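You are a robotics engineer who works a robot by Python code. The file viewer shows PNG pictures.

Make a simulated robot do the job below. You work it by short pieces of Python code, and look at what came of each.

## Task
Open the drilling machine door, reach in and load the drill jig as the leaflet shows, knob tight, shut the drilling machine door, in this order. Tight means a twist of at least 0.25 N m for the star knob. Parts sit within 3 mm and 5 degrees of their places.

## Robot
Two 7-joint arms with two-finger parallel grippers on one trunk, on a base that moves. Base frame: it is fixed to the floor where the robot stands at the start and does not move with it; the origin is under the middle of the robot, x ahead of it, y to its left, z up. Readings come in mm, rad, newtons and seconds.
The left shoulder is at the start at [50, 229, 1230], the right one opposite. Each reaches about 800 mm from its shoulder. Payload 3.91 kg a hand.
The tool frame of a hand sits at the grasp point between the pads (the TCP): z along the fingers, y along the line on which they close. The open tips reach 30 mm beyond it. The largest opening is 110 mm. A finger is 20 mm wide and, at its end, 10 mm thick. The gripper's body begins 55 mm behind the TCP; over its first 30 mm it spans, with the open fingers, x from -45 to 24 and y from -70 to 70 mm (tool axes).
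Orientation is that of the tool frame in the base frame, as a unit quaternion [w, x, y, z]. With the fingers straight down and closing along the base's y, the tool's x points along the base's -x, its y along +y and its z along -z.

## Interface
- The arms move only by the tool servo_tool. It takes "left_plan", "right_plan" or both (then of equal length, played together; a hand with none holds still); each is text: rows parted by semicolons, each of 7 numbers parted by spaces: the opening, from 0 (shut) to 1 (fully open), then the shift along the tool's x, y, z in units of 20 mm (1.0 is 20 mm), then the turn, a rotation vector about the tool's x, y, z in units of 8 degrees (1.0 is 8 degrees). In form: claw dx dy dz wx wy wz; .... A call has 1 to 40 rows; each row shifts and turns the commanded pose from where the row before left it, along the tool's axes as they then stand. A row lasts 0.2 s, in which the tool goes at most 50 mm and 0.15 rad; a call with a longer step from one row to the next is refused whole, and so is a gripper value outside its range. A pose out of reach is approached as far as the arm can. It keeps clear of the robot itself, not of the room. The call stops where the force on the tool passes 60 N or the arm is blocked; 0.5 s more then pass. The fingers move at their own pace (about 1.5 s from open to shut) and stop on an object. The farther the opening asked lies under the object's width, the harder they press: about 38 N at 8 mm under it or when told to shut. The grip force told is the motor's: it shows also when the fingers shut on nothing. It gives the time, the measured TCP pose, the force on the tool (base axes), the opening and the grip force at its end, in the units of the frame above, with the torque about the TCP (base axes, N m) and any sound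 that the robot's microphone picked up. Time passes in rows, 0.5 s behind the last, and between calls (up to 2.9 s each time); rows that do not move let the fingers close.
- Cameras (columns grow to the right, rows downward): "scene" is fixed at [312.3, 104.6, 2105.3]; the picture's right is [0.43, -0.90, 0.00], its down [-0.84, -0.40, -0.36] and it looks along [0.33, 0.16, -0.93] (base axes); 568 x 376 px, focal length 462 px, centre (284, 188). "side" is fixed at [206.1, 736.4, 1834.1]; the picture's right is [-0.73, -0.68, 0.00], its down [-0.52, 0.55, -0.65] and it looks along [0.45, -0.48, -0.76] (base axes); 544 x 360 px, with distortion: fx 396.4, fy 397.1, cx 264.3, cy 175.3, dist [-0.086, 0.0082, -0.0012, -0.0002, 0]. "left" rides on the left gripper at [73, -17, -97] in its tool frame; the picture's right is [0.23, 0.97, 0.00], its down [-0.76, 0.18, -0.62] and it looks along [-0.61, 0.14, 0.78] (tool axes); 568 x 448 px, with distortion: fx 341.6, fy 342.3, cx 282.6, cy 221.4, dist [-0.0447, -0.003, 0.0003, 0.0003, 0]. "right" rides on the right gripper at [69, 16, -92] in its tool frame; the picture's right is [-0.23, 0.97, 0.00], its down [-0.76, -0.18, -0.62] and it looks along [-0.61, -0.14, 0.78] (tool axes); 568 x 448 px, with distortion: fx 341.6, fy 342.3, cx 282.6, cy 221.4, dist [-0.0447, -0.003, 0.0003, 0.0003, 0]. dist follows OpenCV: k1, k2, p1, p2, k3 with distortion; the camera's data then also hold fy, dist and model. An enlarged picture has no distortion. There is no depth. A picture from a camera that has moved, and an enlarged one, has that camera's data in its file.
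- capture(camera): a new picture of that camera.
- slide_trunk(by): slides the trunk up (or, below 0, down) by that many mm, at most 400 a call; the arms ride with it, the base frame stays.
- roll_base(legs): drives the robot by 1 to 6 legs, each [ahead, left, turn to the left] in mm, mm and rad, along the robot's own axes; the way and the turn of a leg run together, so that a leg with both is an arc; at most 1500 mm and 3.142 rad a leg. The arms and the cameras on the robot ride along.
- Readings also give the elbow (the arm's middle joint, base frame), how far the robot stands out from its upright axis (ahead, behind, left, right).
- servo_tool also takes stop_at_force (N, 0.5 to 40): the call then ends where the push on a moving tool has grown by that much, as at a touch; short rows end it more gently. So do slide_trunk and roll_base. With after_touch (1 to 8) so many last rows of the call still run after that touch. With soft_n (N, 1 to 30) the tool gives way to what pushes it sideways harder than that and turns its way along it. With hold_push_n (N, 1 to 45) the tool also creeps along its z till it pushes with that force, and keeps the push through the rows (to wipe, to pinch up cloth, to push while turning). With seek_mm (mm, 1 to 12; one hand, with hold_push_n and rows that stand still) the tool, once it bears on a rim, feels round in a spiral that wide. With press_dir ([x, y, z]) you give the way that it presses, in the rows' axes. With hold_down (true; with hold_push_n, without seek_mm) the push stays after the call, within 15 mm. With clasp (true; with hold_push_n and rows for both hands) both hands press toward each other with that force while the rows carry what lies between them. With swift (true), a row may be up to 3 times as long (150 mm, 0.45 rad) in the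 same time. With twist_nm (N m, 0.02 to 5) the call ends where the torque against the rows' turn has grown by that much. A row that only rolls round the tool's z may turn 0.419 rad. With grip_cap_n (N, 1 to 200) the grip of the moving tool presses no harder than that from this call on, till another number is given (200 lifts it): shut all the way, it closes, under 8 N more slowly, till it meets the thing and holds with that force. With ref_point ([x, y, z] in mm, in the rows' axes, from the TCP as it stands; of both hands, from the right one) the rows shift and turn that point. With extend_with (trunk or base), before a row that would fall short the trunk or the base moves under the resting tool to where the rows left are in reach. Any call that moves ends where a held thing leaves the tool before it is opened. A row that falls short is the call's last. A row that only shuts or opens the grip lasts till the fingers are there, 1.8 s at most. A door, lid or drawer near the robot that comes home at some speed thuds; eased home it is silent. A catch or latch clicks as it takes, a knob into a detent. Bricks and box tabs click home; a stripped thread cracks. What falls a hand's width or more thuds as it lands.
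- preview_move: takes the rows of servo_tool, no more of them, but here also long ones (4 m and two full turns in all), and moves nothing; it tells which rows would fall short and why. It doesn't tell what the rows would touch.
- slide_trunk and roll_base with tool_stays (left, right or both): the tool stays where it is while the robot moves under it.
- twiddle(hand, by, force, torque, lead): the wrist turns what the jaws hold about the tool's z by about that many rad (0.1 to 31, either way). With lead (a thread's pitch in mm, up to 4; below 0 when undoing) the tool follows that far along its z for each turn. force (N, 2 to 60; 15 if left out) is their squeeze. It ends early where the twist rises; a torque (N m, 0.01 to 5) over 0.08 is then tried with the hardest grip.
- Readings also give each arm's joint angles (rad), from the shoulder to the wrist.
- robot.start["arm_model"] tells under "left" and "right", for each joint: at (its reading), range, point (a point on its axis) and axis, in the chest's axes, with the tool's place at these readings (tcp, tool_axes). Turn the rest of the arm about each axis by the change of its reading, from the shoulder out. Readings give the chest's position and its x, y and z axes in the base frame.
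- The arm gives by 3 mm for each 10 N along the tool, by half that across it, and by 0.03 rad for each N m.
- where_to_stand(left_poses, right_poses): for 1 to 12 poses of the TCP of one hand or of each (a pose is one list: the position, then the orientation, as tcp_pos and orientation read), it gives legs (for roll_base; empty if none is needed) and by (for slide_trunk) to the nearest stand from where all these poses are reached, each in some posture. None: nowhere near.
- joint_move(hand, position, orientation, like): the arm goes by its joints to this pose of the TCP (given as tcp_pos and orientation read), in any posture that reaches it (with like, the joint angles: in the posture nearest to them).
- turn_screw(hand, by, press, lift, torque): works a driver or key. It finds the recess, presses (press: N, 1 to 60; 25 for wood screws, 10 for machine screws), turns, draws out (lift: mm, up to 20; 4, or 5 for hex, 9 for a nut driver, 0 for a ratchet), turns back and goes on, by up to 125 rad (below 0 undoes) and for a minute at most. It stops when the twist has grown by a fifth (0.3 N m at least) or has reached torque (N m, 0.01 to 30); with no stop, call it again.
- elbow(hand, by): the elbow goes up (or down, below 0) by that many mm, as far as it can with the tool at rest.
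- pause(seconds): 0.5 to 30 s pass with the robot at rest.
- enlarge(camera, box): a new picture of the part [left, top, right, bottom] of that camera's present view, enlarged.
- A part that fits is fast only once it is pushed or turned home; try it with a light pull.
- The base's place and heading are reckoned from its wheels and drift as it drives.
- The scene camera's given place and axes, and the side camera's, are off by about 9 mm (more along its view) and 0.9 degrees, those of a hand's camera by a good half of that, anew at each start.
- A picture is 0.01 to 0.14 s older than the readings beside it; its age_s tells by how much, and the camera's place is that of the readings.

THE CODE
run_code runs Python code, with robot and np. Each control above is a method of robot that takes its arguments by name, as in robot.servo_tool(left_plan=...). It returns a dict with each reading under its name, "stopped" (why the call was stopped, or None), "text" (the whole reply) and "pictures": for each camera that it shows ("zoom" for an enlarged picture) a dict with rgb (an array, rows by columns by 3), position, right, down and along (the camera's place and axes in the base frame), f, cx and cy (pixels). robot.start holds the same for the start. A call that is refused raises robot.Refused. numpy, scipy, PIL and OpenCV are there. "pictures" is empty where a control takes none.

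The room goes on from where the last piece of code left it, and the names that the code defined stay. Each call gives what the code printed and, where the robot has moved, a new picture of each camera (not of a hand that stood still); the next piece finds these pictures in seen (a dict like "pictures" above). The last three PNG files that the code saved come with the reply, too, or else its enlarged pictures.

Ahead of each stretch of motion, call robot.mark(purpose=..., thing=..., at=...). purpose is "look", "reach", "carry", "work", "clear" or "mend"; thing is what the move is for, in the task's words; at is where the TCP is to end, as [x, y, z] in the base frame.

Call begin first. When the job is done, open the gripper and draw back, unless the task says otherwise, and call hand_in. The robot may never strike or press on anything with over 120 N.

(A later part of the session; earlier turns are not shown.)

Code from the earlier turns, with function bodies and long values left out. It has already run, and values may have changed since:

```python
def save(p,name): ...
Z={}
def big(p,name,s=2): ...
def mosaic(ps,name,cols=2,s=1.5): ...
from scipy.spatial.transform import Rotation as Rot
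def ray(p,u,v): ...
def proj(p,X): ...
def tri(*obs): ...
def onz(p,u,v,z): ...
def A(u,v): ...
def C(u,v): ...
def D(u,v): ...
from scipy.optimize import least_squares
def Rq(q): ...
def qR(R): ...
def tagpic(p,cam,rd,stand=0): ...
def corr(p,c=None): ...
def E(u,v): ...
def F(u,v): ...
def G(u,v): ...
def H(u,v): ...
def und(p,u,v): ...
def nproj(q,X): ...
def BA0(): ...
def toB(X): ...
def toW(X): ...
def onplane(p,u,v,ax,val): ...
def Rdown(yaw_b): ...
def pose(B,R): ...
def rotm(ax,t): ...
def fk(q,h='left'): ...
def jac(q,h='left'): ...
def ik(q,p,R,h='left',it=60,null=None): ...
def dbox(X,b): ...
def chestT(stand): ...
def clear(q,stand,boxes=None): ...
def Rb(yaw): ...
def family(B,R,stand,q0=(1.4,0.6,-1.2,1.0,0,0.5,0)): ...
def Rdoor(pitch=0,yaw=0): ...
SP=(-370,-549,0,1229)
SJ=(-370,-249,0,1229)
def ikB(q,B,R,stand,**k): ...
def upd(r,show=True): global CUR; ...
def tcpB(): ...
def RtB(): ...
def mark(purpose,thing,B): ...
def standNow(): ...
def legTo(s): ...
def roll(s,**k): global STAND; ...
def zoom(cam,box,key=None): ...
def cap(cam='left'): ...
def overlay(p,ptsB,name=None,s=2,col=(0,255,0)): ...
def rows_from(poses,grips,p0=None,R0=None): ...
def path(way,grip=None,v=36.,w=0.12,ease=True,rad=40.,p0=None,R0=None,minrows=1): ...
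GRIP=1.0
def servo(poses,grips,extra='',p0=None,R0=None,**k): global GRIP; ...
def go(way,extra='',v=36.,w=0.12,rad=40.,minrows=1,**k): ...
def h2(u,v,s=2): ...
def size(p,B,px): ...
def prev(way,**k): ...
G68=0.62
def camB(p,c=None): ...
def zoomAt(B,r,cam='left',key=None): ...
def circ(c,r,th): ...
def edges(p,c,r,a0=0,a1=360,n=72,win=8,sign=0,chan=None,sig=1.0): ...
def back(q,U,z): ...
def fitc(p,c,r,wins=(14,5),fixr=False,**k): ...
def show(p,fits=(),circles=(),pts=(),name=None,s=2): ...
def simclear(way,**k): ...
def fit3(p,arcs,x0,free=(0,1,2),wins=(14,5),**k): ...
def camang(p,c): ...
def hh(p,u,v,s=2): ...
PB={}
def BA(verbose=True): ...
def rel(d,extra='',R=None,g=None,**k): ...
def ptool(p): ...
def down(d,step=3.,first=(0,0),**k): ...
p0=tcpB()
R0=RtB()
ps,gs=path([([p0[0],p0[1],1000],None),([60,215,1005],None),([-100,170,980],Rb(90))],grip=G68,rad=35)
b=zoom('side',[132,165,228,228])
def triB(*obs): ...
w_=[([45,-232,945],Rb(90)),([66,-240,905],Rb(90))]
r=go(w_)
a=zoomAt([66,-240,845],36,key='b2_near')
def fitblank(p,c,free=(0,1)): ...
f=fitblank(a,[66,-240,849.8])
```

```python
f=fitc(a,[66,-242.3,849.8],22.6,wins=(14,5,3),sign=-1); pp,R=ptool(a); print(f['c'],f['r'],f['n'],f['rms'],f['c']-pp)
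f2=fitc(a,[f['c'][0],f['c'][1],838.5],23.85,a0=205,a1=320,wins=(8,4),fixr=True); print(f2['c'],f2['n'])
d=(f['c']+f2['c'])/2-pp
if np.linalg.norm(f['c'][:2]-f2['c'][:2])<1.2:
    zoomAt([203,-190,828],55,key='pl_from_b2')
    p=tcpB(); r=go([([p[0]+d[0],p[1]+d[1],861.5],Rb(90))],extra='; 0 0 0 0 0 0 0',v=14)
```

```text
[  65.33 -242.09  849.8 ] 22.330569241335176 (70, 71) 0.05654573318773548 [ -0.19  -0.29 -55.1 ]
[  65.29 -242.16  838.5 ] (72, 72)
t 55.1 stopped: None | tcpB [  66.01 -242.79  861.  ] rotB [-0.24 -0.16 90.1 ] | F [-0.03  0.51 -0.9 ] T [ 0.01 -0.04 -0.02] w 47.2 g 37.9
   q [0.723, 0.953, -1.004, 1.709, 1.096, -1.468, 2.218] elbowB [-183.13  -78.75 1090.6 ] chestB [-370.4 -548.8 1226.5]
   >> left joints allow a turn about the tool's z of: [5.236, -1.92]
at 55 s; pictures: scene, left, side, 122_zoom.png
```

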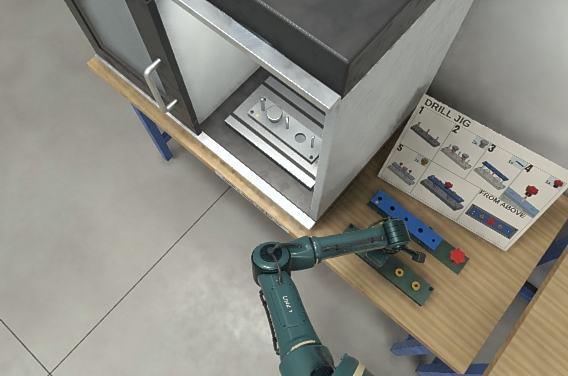

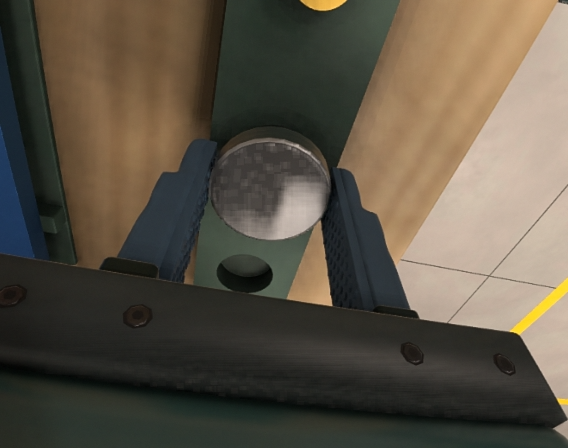

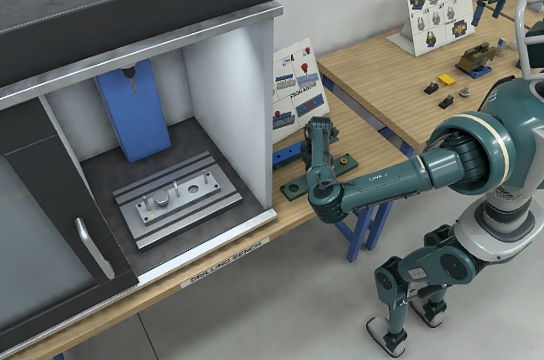

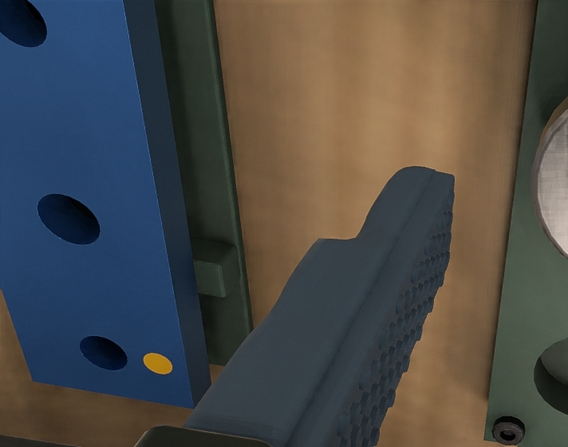

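```python
mark('carry','second blank',[180,141,938])
p=tcpB()
w_=[([p[0],p[1],905],None),([20,-220,945],None),([-100,-165,960],None)]
r=go(w_,rad=25)
if not r['stopped']: r=roll(SJ)
if not r['stopped']:
    w_=[([60,141,1025],Rb(90)),([168,141,1025],None),([181,141,1000],None)]
    if simclear(w_)>40: r=go(w_)
L=cap(); Z['J2_full']=L
```

```text
t 57.3 stopped: None | tcpB [-100.43 -164.52  960.5 ] rotB [-0.13 -0.02 90.1 ] | F [-0.4  -0.42 -4.  ] T [-0.01  0.02 -0.01] w 47.2 g 38.2
   q [0.532, 1.761, -0.935, 2.325, 1.414, -1.168, 2.232] elbowB [-333.64  -11.94 1271.4 ] chestB [-370.23 -548.65 1226.5 ]
   >> left joints allow a turn about the tool's z of: [5.236, -0.698]
leg [-0.0, 299.7, 0.0016]
t 60.6 stopped: None | tcpB [-101.98  137.43  959.3 ] rotB [-0.11 -0.14 90.51] | F [-0.19 -0.46 -3.6 ] T [ 0.   -0.01 -0.02] w 47.2 g 37.5
   q [0.532, 1.759, -0.935, 2.323, 1.414, -1.169, 2.232] elbowB [-335.43  290.47 1270.2 ] chestB [-369.65 -247.37 1228.4 ]
min clear 110  max ik err 0.0 q [ 1.1   0.78 -0.84  1.19  1.11 -1.78  1.8 ] elbow [-110.53  191.08 1135.61]
t 63.2 stopped: None | tcpB [ 182.05  142.87 1000.1 ] rotB [-0.13 -0.02 90.1 ] | F [ 0.61  0.06 -4.4 ] T [0.02 0.01 0.  ] w 47.2 g 37.8
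   q [1.115, 0.791, -0.864, 1.19, 1.131, -1.777, 1.806] elbowB [-113.82  192.24 1138.1 ] chestB [-368.99 -246.36 1226.2 ]
   >> left joints allow a turn about the tool's z of: [4.712, -1.222]
at 63 s; pictures: scene, right, left, side
```

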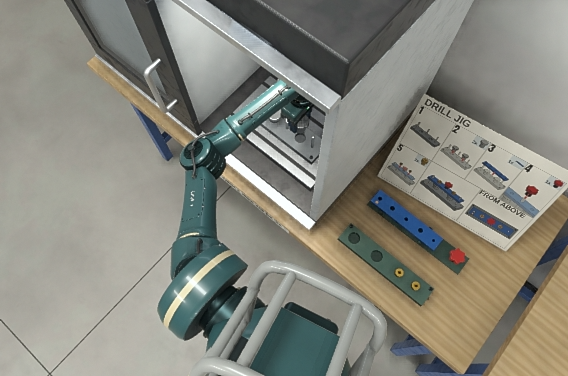

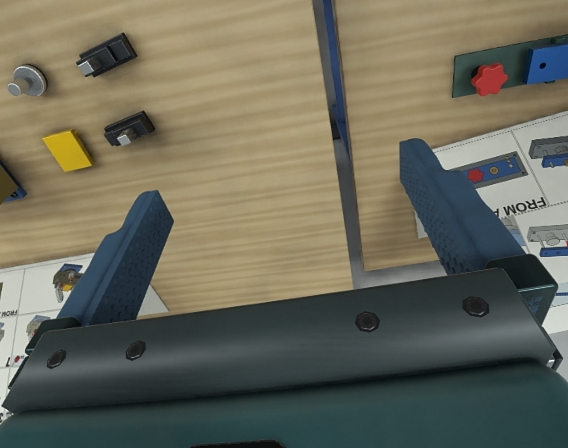

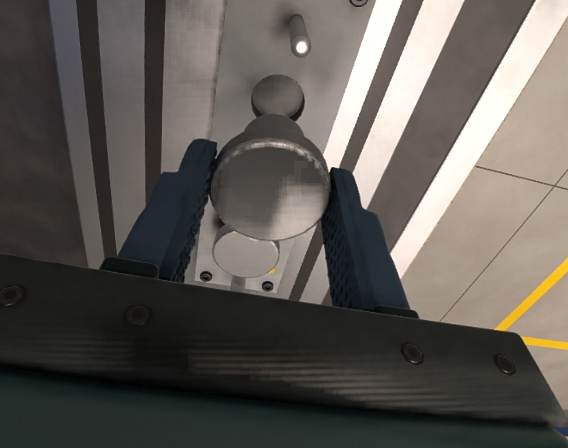

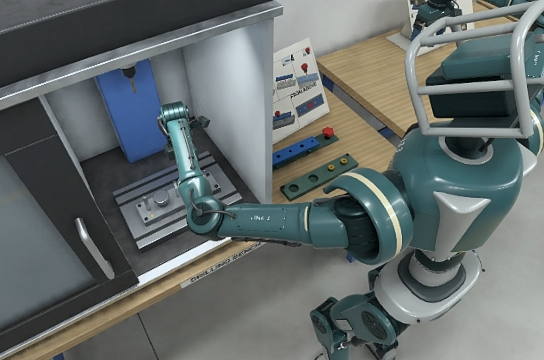

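```python
a=zoom('left',[220,60,330,150],'J2_hole'); zoom('left',[270,0,380,70],'J2_pin'); zoom('left',[185,225,295,300],'J2_far')
pp,R=ptool(a); print(pp)
f1=fitc(a,pp+[0.5,-0.4,-57],15.94,a0=222,a1=312,wins=(12,4,3),fixr=True); f2=fitc(a,pp+[0.5,-0.4,-22.5],23.9,a0=222,a1=312,wins=(12,4,3),fixr=True)
print('shank',f1['c']-pp,f1['n'],'flange',f2['c']-pp,f2['n'])
c0=onplane(L,278,100,2,892.3)
for z in (891.7,893):
    f=fitc(a,[c0[0],c0[1],z],16.35,a0=160,a1=380,wins=(14,4,3),sign=1); print('hole',f['c'],f['c']-f1['c'],f['r'],f['n'])
show(a,[f,f1,f2],name='a.png')
```

```text
[ 180.98  141.46 1000.44]
shank [  0.24  -0.16 -57.  ] (72, 72) flange [  0.5   -0.42 -22.5 ] (60, 60)
hole [180.5  137.65 891.7 ] [ -0.72  -3.66 -51.74] 16.397970730634515 (72, 72)
hole [180.58 137.21 893.  ] [ -0.64  -4.1  -50.44] 16.29529119218229 (72, 72)
at 63 s; pictures: a.png
```

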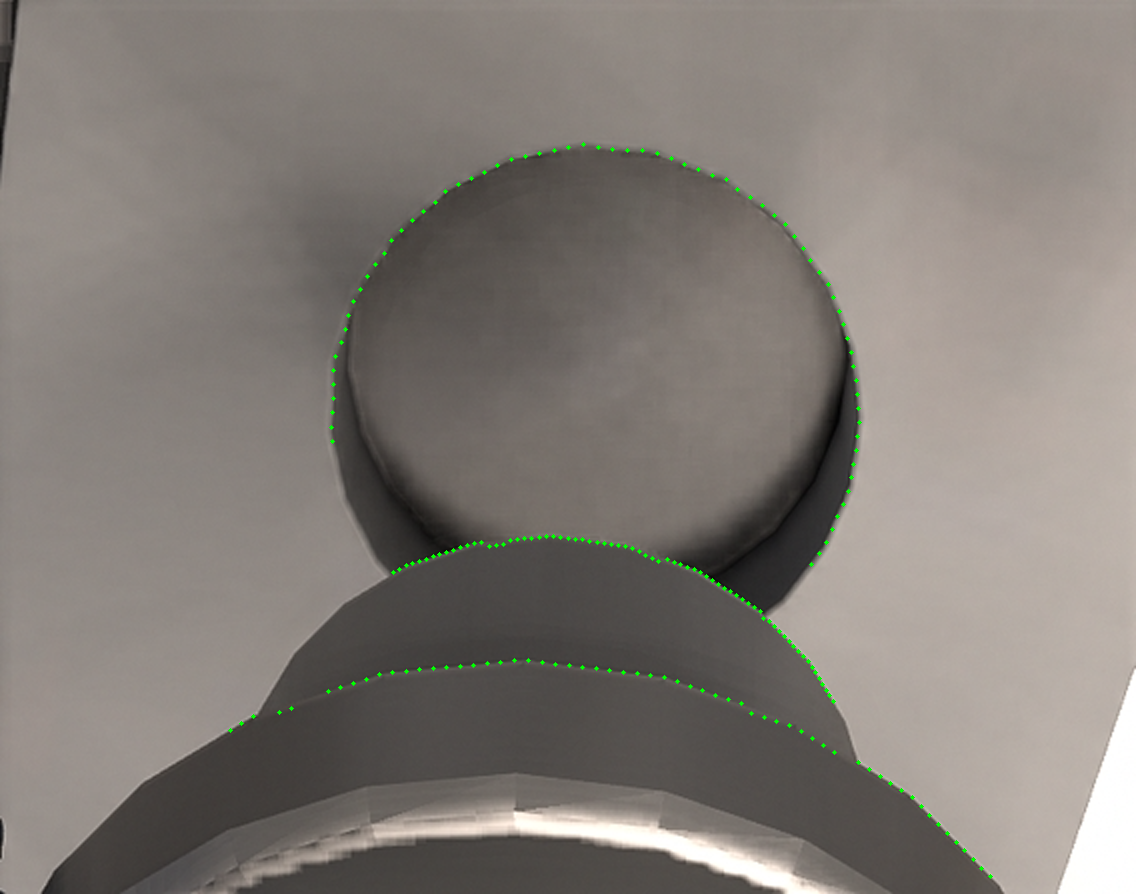

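```python
p=tcpB()
r=go([(p+[-1.0,-3.7,-22],None),(p+[-1.0,-3.7,-43],None)],v=14)
a=zoomAt(tcpB()+[0,-5,-60],24,key='J2_low'); pp,R=ptool(a); zt=(pp[2]+tcpB()[2])/2
f1=fitc(a,pp+[0.3,-0.2,-57],15.94,a0=222,a1=312,wins=(8,4,3),fixr=True); print('shank',f1['c']-pp,f1['n'])
f=fitc(a,[f1['c'][0],f1['c'][1],892.1+pp[2]-zt],16.35,a0=205,a1=335,wins=(18,4,3),fixr=True,sign=1); d=f['c']-f1['c']; print('hole',d,f['n'])
show(a,[f,f1],name='a.png')
if f['n'][0]>60 and f1['n'][0]>55 and np.abs(d[:2]).max()<2:
    r=down(24,step=3,first=d[:2],stop_at_force=8)
```

```text
t 64.7 stopped: None | tcpB [180.01 141.6  957.4 ] rotB [-0.13 -0.02 90.1 ] | F [-0.32  0.43 -3.9 ] T [0.02 0.05 0.  ] w 47.2 g 37.9
   q [1.04, 0.777, -0.869, 1.171, 1.107, -1.693, 1.801] elbowB [-116.84  190.39 1119.8 ] chestB [-369.11 -246.29 1226.2 ]
   >> left joints allow a turn about the tool's z of: [4.887, -1.222]
shank [  0.25  -0.09 -57.  ] (72, 72)
hole [ 0.34 -1.27 -8.3 ] (72, 72)
t 66.6 stopped: None | tcpB [180.75 138.07 937.2 ] rotB [-0.11 -0.14 90.19] | F [-1.14  2.7   2.3 ] T [ 0.09  0.02 -0.02] w 47.2 g 37.5
   q [1.009, 0.761, -0.874, 1.147, 1.089, -1.646, 1.792] elbowB [-112.69  191.09 1113.1 ] chestB [-370.26 -247.02 1226.8 ]
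   >> left joints allow a turn about the tool's z of: [4.712, -1.222]
at 67 s; pictures: scene, left, side, a.png
```

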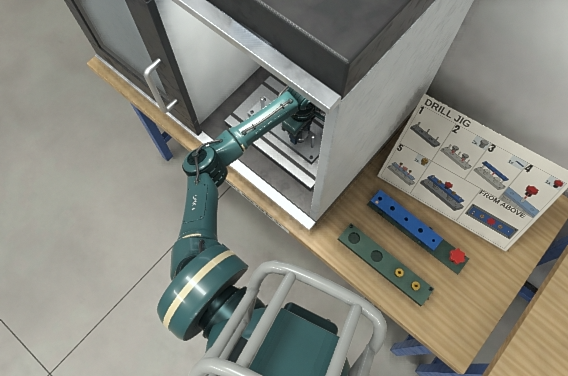

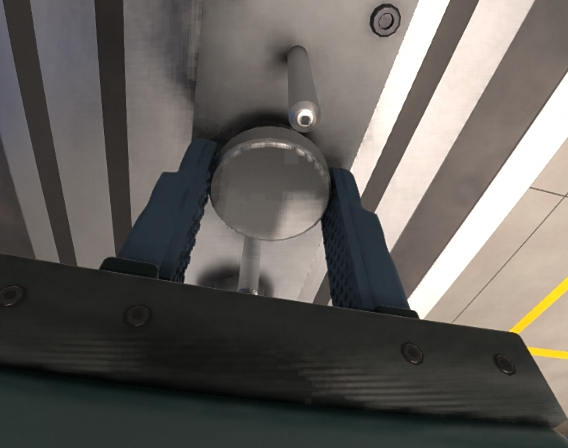

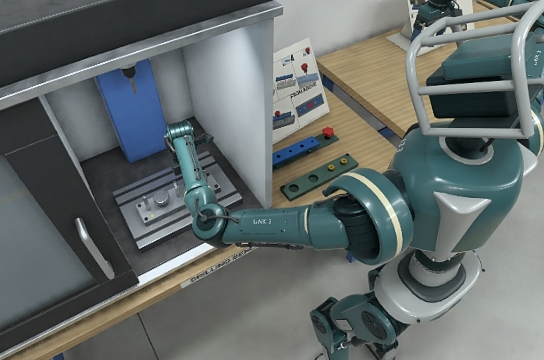

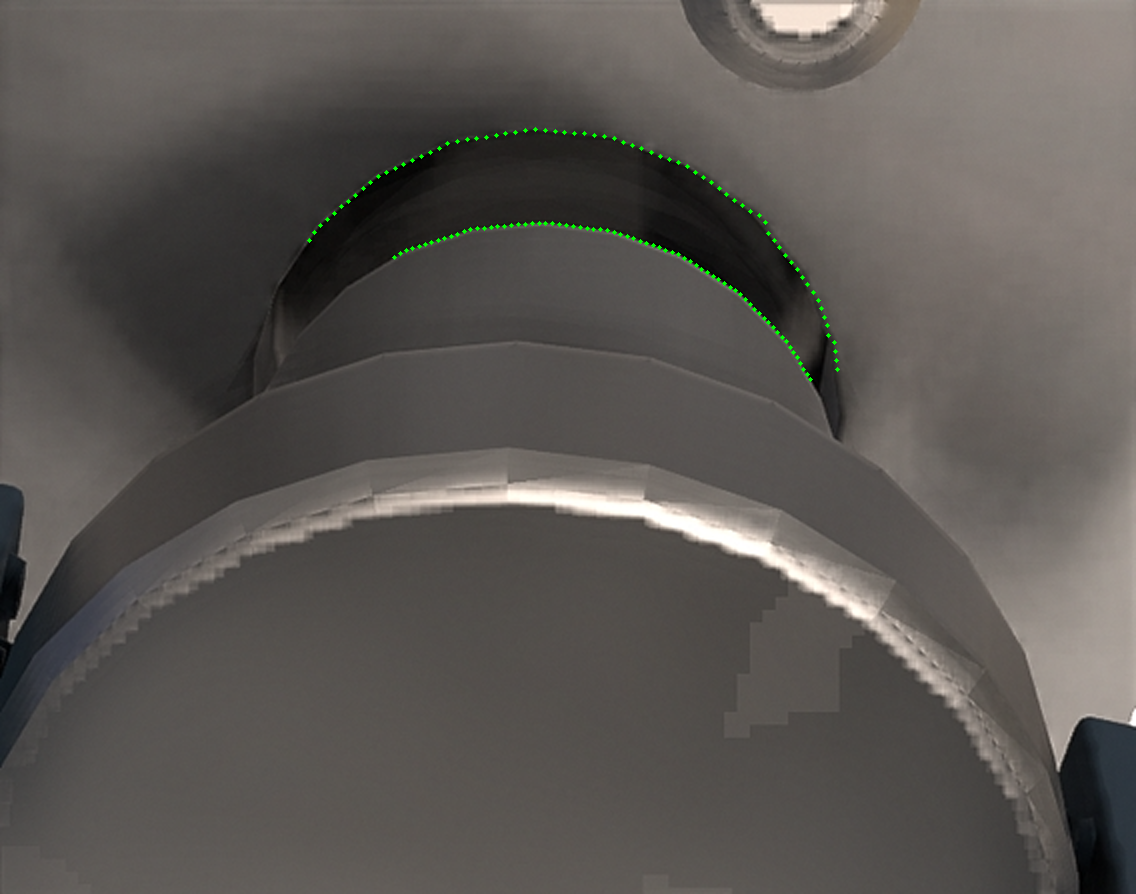

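```python
zoom('left',[265,0,410,140],'J2_seat')
mark('clear','second blank',[-100,140,980])
p0=tcpB();R0=RtB()
ps,gs=path([([p0[0],p0[1],1000],None),([60,140,1005],None),([-100,135,980],Rb(90))],grip=G68,rad=35)
r=servo([(p0,R0)]+ps,[G68]+gs)
if not r['stopped']:
    mark('reach','blue plate',[204,-241,841])
    r=roll(SP)
a=zoom('scene',[235,88,330,168]); b=zoom('side',[132,165,228,228]); mosaic([a,b],'m.png')
Z['s_b2'],Z['d_b2']=a,b
w_=[([120,-225,965],Rb(90)),([204,-241,900],Rb(89.0))]
simclear(w_+[([204,-241,841],None)])
```

```text
t 70.3 stopped: None | tcpB [-100.64  135.52  978.5 ] rotB [-0.13 -0.02 90.1 ] | F [ 1.2   0.53 -0.2 ] T [0.   0.   0.02] w 68.3 g 0.0
   q [0.461, 1.791, -0.815, 2.342, 1.47, -1.187, 2.225] elbowB [-333.95  289.21 1281.  ] chestB [-370.78 -246.22 1228.2 ]
   >> left joints allow a turn about the tool's z of: [5.236, -0.698]
leg [0.2, -302.8, -0.004]
t 73.6 stopped: None | tcpB [ -99.45 -170.47  977.2 ] rotB [ 0.02 -0.13 89.68] | F [-0.21 -0.37 -0.3 ] T [ 0.01 -0.02 -0.01] w 68.3 g 0.0
   q [0.463, 1.787, -0.815, 2.34, 1.471, -1.19, 2.225] elbowB [-331.75  -16.3  1277.4 ] chestB [-372.63 -551.68 1227.7 ]
min clear 72  max ik err 0.0 q [ 0.94  0.5  -0.89  0.89  0.95 -1.47  1.79] elbow [ -88.92 -187.59 1073.39]
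at 74 s; pictures: scene, right, left, side, m.png
```

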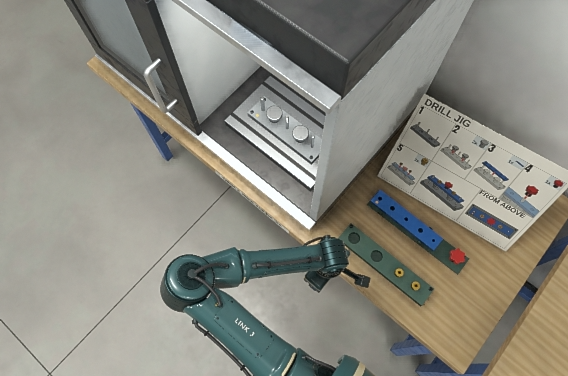

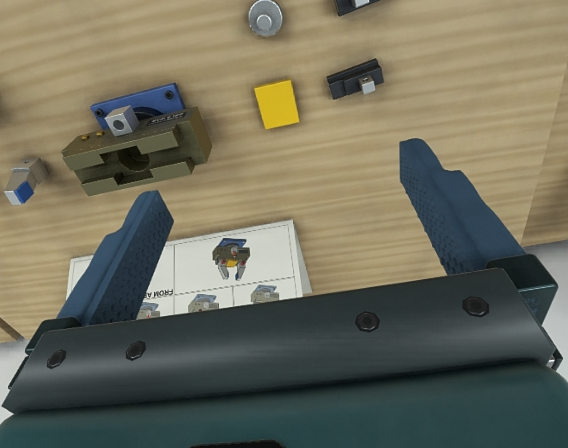

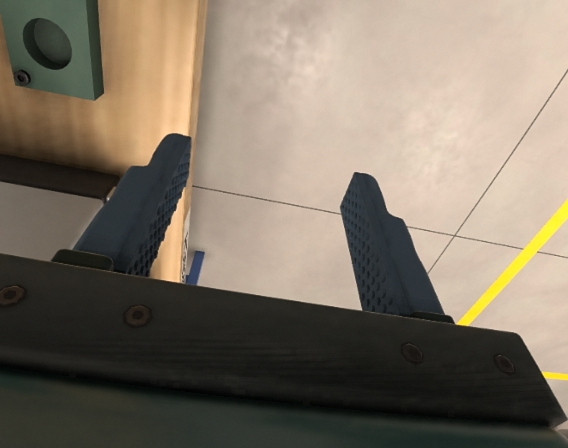

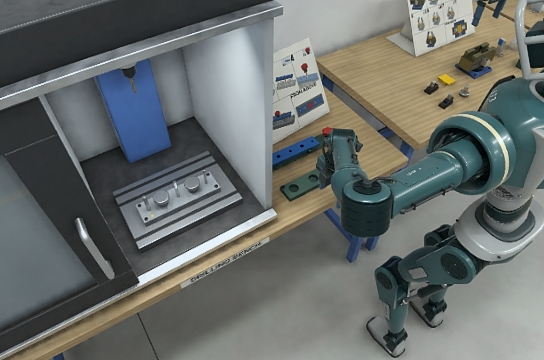

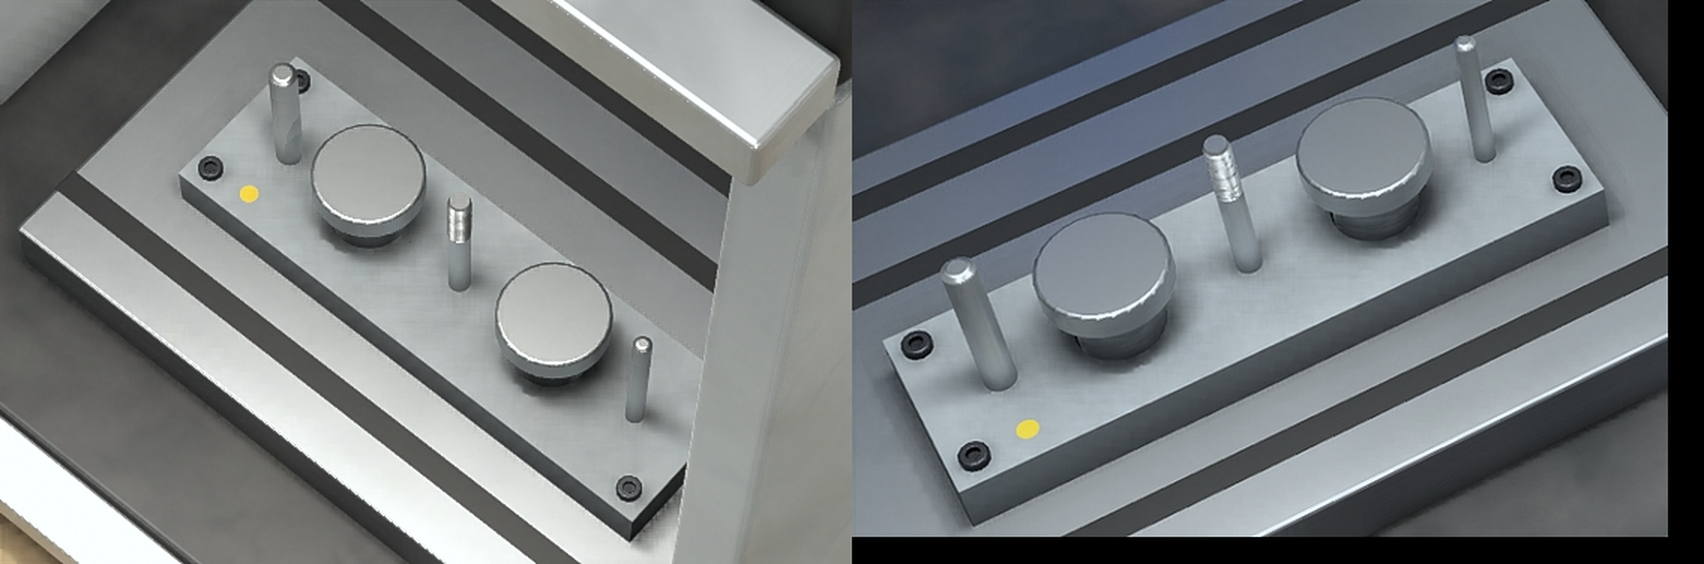

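```python
print('seated tops',triB(hh(a,368.5,173,1.5),hh(b,1103-852,263.5,1.5)),triB(hh(a,554.5,313,1.5),hh(b,1363-852,146,1.5)))
r=go(w_)
L=cap(); Z['P3_full']=L
PH={'pl_h1':(95,6.25),'pl_h2':(50,7.15),'pl_h3':(0,5.8),'pl_h4':(-50,7.15),'pl_h5':(-95,4.3)}
show(L,circles=[(PB[k],v[1]) for k,v in PH.items()],name='a.png')
```

```text
seated tops (array([178.87, 240.57, 926.23]), [0.3, 0.3]) (array([179.36, 140.82, 925.5 ]), [0.2, 0.2])
t 76.3 stopped: None | tcpB [ 203.79 -243.02  900.7 ] rotB [ 0.09  0.27 89.04] | F [-0.19 -0.05  0.  ] T [ 0.01  0.01 -0.02] w 68.3 g 0.1
   q [0.998, 0.571, -0.892, 1.047, 0.998, -1.606, 1.857] elbowB [ -88.5  -166.49 1092.8 ] chestB [-371.25 -551.83 1226.  ]
   >> left joints allow a turn about the tool's z of: [4.887, -1.222]
at 76 s; pictures: scene, left, side, a.png
```

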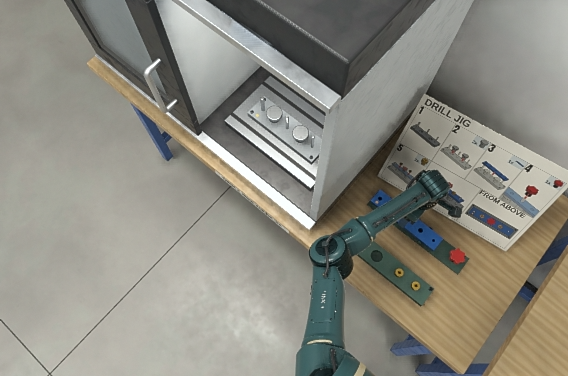

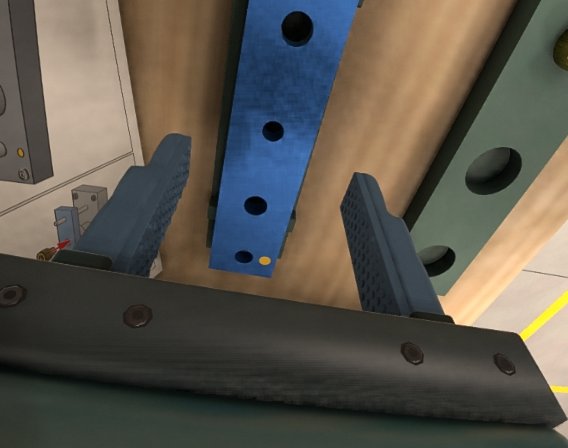

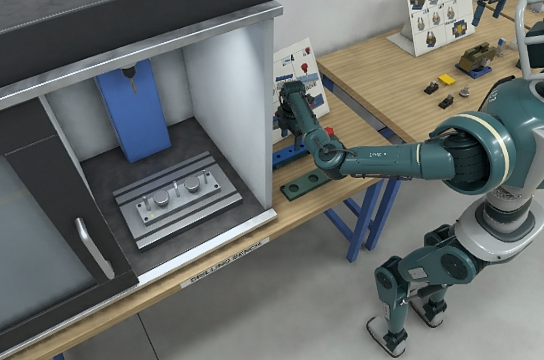

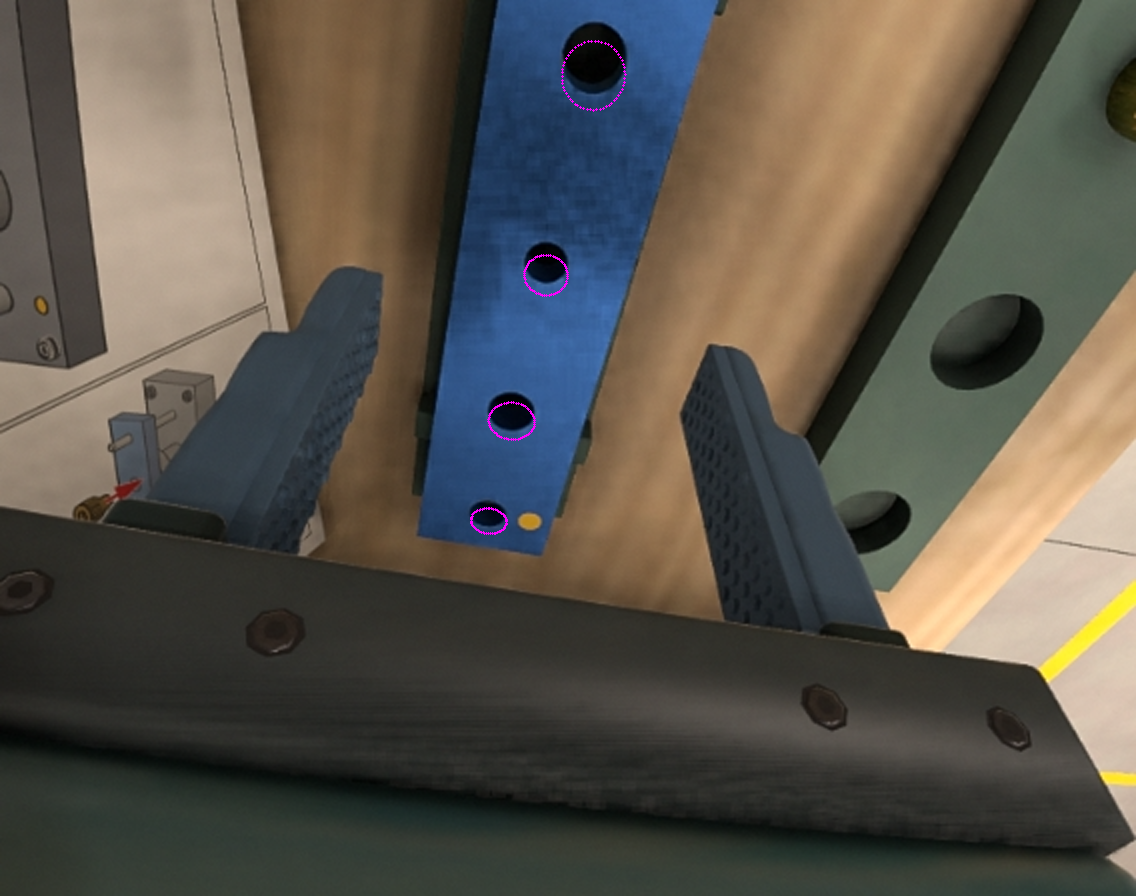

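```python
fits={};ims=[]
for k in ('pl_h1','pl_h2','pl_h3','pl_h4'):
    c0=PB[k]+[0,-3.7,0]; pic=zoomAt(c0,20,key='P3_'+k)
    f=fitc(pic,c0,PH[k][1],wins=(22,5,3),sign=1,chan=[0,.3,.7]); fits[k]=f; print(k,f['c'],f['r'],f['n'],f['rms']); ims.append(dict(rgb=show(pic,[f],s=1)))
mosaic(ims,'m.png',s=1)
def platefit(fits,x0,tilt=False):
    ks=list(fits); qs={k:camB(fits[k]['p']) for k in ks}
    def f(x):
        r=[]
        for i,k in enumerate(ks):
            s=PH[k][0]; c=np.array([x[0]-s*np.sin(x[3]),x[1]+s*np.cos(x[3]),x[2]+(s*x[4] if tilt else 0)])
            r+=list(np.linalg.norm(back(qs[k],fits[k]['U'],c[2])[:,:2]-c[:2],axis=1)-x[5+i])
        if not tilt: r.append(x[4])
        return np.array(r)
    s=least_squares(f,np.r_[x0,0,0,[PH[k][1] for k in ks]]); x=s.x
    print('centre',x[:3],'yaw %.2f pitch %.2f'%tuple(np.degrees(x[3:5])),'r',x[5:],'rms %.3f'%np.sqrt(np.mean(s.fun**2))); return x
x=platefit(fits,[203,-243,828]); platefit(fits,[203,-243,828],True); pp,R=ptool(pic); print(pp,np.degrees(Rot.from_matrix(R@Rb(90).T).as_rotvec()))
```

```text
pl_h1 [ 205.5  -147.67  827.71] 6.386526935125075 (72, 72) 0.022543788304295813
pl_h2 [ 204.68 -192.75  827.71] 7.295928044341342 (72, 72) 0.020163349649985025
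pl_h3 [ 203.73 -242.87  827.73] 5.802865122968924 (72, 72) 0.0173584044450257
pl_h4 [ 202.81 -292.94  827.7 ] 7.289977380278595 (72, 72) 0.022699163045577186
centre [ 203.77 -243.01  828.08] yaw -1.06 pitch 0.00 r [6.37 7.28 5.79 7.27] rms 0.022
centre [ 203.76 -243.01  828.06] yaw -1.06 pitch 0.01 r [6.37 7.28 5.79 7.27] rms 0.022
[ 203.35 -242.6   900.45] [-0.04  0.25 -0.89]
at 76 s; pictures: m.png
```

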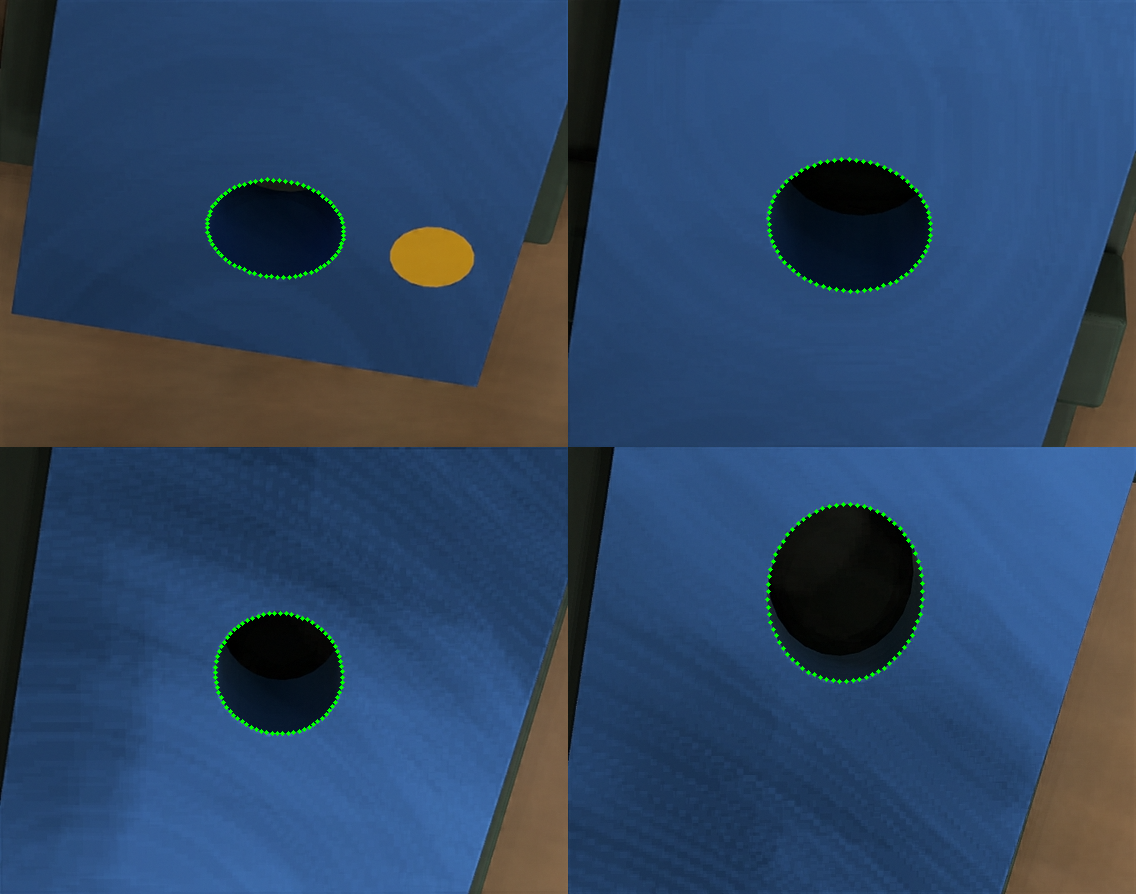

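```python
PH={'pl_h1':(95,6.37),'pl_h2':(50,7.28),'pl_h3':(0,5.79),'pl_h4':(-50,7.28),'pl_h5':(-95,4.4)}
FITS_P3=fits
p=tcpB()
r=go([([p[0]+0.1,p[1]-0.4,841.5],Rb(88.9))],extra='; 0 0 0 0 0 0 0',v=16)
def platemeas(c0,yaw,keys,tag,tilt=True):
    fits={};ims=[]
    for k in keys:
        s=PH[k][0]; c=np.array(c0)+[-s*np.sin(yaw),s*np.cos(yaw),0]; pic=zoomAt(c,14,key=tag+k)
        f=fitc(pic,c,PH[k][1],wins=(25,5,3),chan=None,fixr=False); fits[k]=f; print(k,f['c'],round(f['r'],2),f['n']); ims.append(dict(rgb=show(pic,[f],s=1)))
    mosaic(ims,'m.png',cols=len(ims),s=.8)
    return fits,platefit(fits,c0,tilt),pic
```

```text
t 78.8 stopped: None | tcpB [ 203.61 -242.34  841.4 ] rotB [-0.08 -0.39 88.95] | F [-0.35  0.53  0.4 ] T [-0.    0.08 -0.01] w 45.7 g 37.8
   q [0.939, 0.51, -0.904, 0.915, 0.951, -1.47, 1.803] elbowB [ -86.68 -187.54 1069.1 ] chestB [-371.25 -551.83 1226.  ]
   >> left joints allow a turn about the tool's z of: [4.887, -1.222]
at 79 s; pictures: scene, left, side
```

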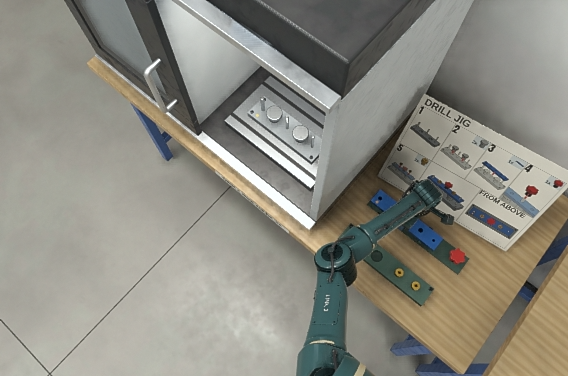

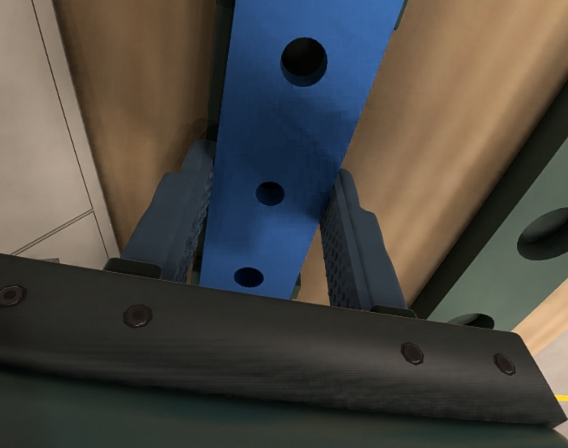

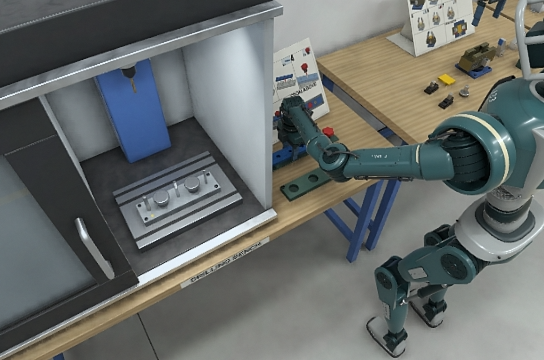

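```python
pp,R=ptool(cap())
fits_g,xg,pic=platemeas([203.8,-243,828]+(pp-tcpB())*0,np.radians(-1.06),['pl_h2','pl_h3','pl_h4'],'grip_')
print('in tool',R.T@(xg[:3]-pp),np.degrees(Rot.from_matrix(R@Rb(90).T).as_rotvec()))
mark('carry','blue plate',[180,189,951])
p=tcpB()
w_=[([p[0],p[1],895],None),([20,-228,950],None),([-100,-140,965],Rb(90))]
r=go(w_,rad=35)
if not r['stopped']: r=roll(SJ)
if not r['stopped']:
    w_=[([30,185,1020],Rb(90)),([130,188,1020],None)]
    if simclear(w_)>40: r=go(w_)
L=cap(); Z['J3_full']=L
```

```text
pl_h2 [ 204.4  -194.52  828.  ] 7.21 (72, 72)
pl_h3 [ 203.46 -244.1   828.  ] 5.73 (72, 72)
pl_h4 [ 202.51 -293.7   828.  ] 7.24 (72, 72)
centre [ 203.37 -243.52  827.14] yaw -1.09 pitch -0.03 r [7.27 5.77 7.29] rms 0.021
in tool [ 0.25 -0.47 13.32] [ 0.21 -0.11 -1.02]
t 81.8 stopped: None | tcpB [ -98.38 -139.01  965.  ] rotB [-0.35 -0.3  89.84] | F [ 0.17 -0.26 -2.9 ] T [-0.01  0.03  0.  ] w 45.7 g 37.9
   q [0.361, 1.868, -0.817, 2.262, 1.51, -1.054, 2.108] elbowB [-334.4   -21.47 1302.7 ] chestB [-370.8  -552.33 1226.3 ]
   >> left joints allow a turn about the tool's z of: [5.061, -0.873]
leg [0.5, 303.3, 0.0019]
t 84.9 stopped: None | tcpB [-104.02  167.74  965.9 ] rotB [-0.27  0.09 90.26] | F [-0.17  0.26 -3.6 ] T [-0.   -0.02 -0.01] w 45.7 g 38.1
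   q [0.361, 1.866, -0.815, 2.262, 1.51, -1.058, 2.108] elbowB [-339.75  284.96 1300.5 ] chestB [-372.88 -245.34 1228.1 ]
min clear 150  max ik err 0.0 q [ 0.94  0.92 -0.61  1.37  1.1  -1.89  1.76] elbow [-156.3   224.5  1125.42]
t 87.1 stopped: None | tcpB [ 130.63  187.35 1020.4 ] rotB [ 0.02 -0.13 89.78] | F [-0.41  1.13 -3.1 ] T [ 0.03  0.03 -0.01] w 45.7 g 37.5
   q [0.953, 0.927, -0.63, 1.367, 1.114, -1.881, 1.756] elbowB [-155.9   224.73 1127.5 ] chestB [-372.48 -246.47 1227.1 ]
   >> left joints allow a turn about the tool's z of: [4.712, -1.222]
at 87 s; pictures: scene, right, left, side, m.png
```

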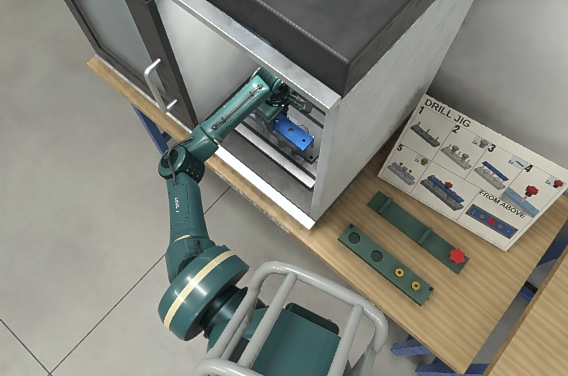

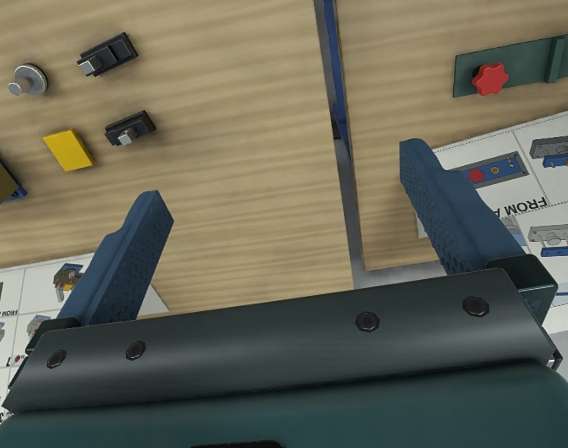

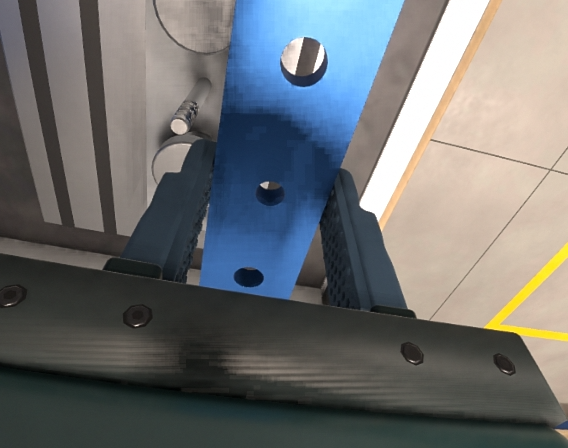

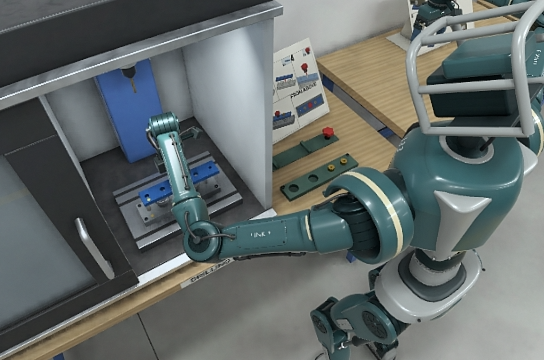

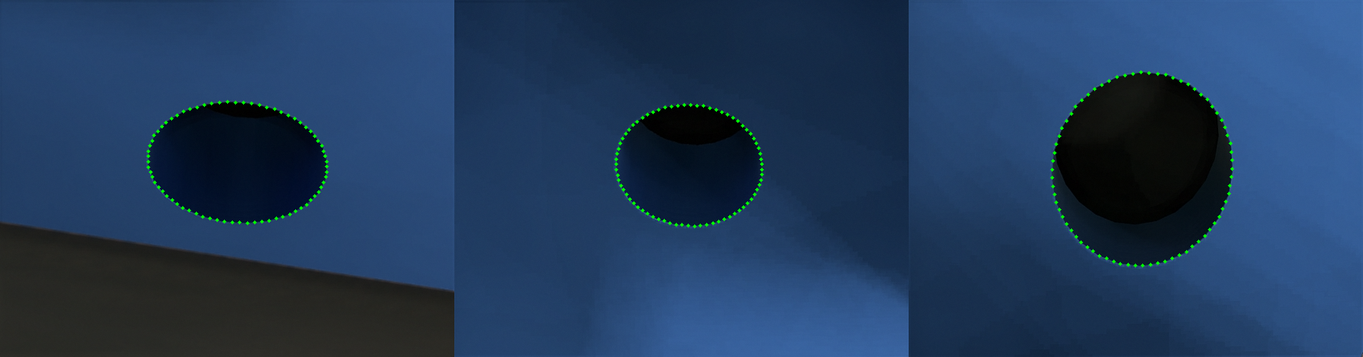

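```python
pp,R=ptool(L); print(pp,np.degrees(Rot.from_matrix(R@Rb(90).T).as_rotvec()))
fits_h,xh,pic=platemeas(pp+R@[0.25,-0.47,13.32],np.radians(-.2),['pl_h2','pl_h3','pl_h4'],'J3_')
print('in tool',R.T@(xh[:3]-pp))
a=zoom('left',[145,70,235,145],'J3_stud'); b=zoom('left',[135,0,240,75],'J3_b2'); c=zoom('left',[135,120,225,200],'J3_b1'); d=zoom('left',[0,0,260,240],'J3_wide')
mosaic([a,b,c,d],'m2.png')
```

```text
[ 129.71  187.94 1021.81] [ 0.09 -0.11 -0.22]
pl_h2 [ 130.49  237.52 1008.49] 7.25 (72, 72)
pl_h3 [ 130.18  187.68 1008.49] 5.78 (72, 72)
pl_h4 [ 129.92  137.72 1008.49] 7.33 (72, 72)
centre [ 130.19  187.71 1008.43] yaw -0.32 pitch -0.14 r [7.26 5.79 7.32] rms 0.032
in tool [ 0.24 -0.46 13.38]
at 87 s; pictures: m.png, m2.png
```

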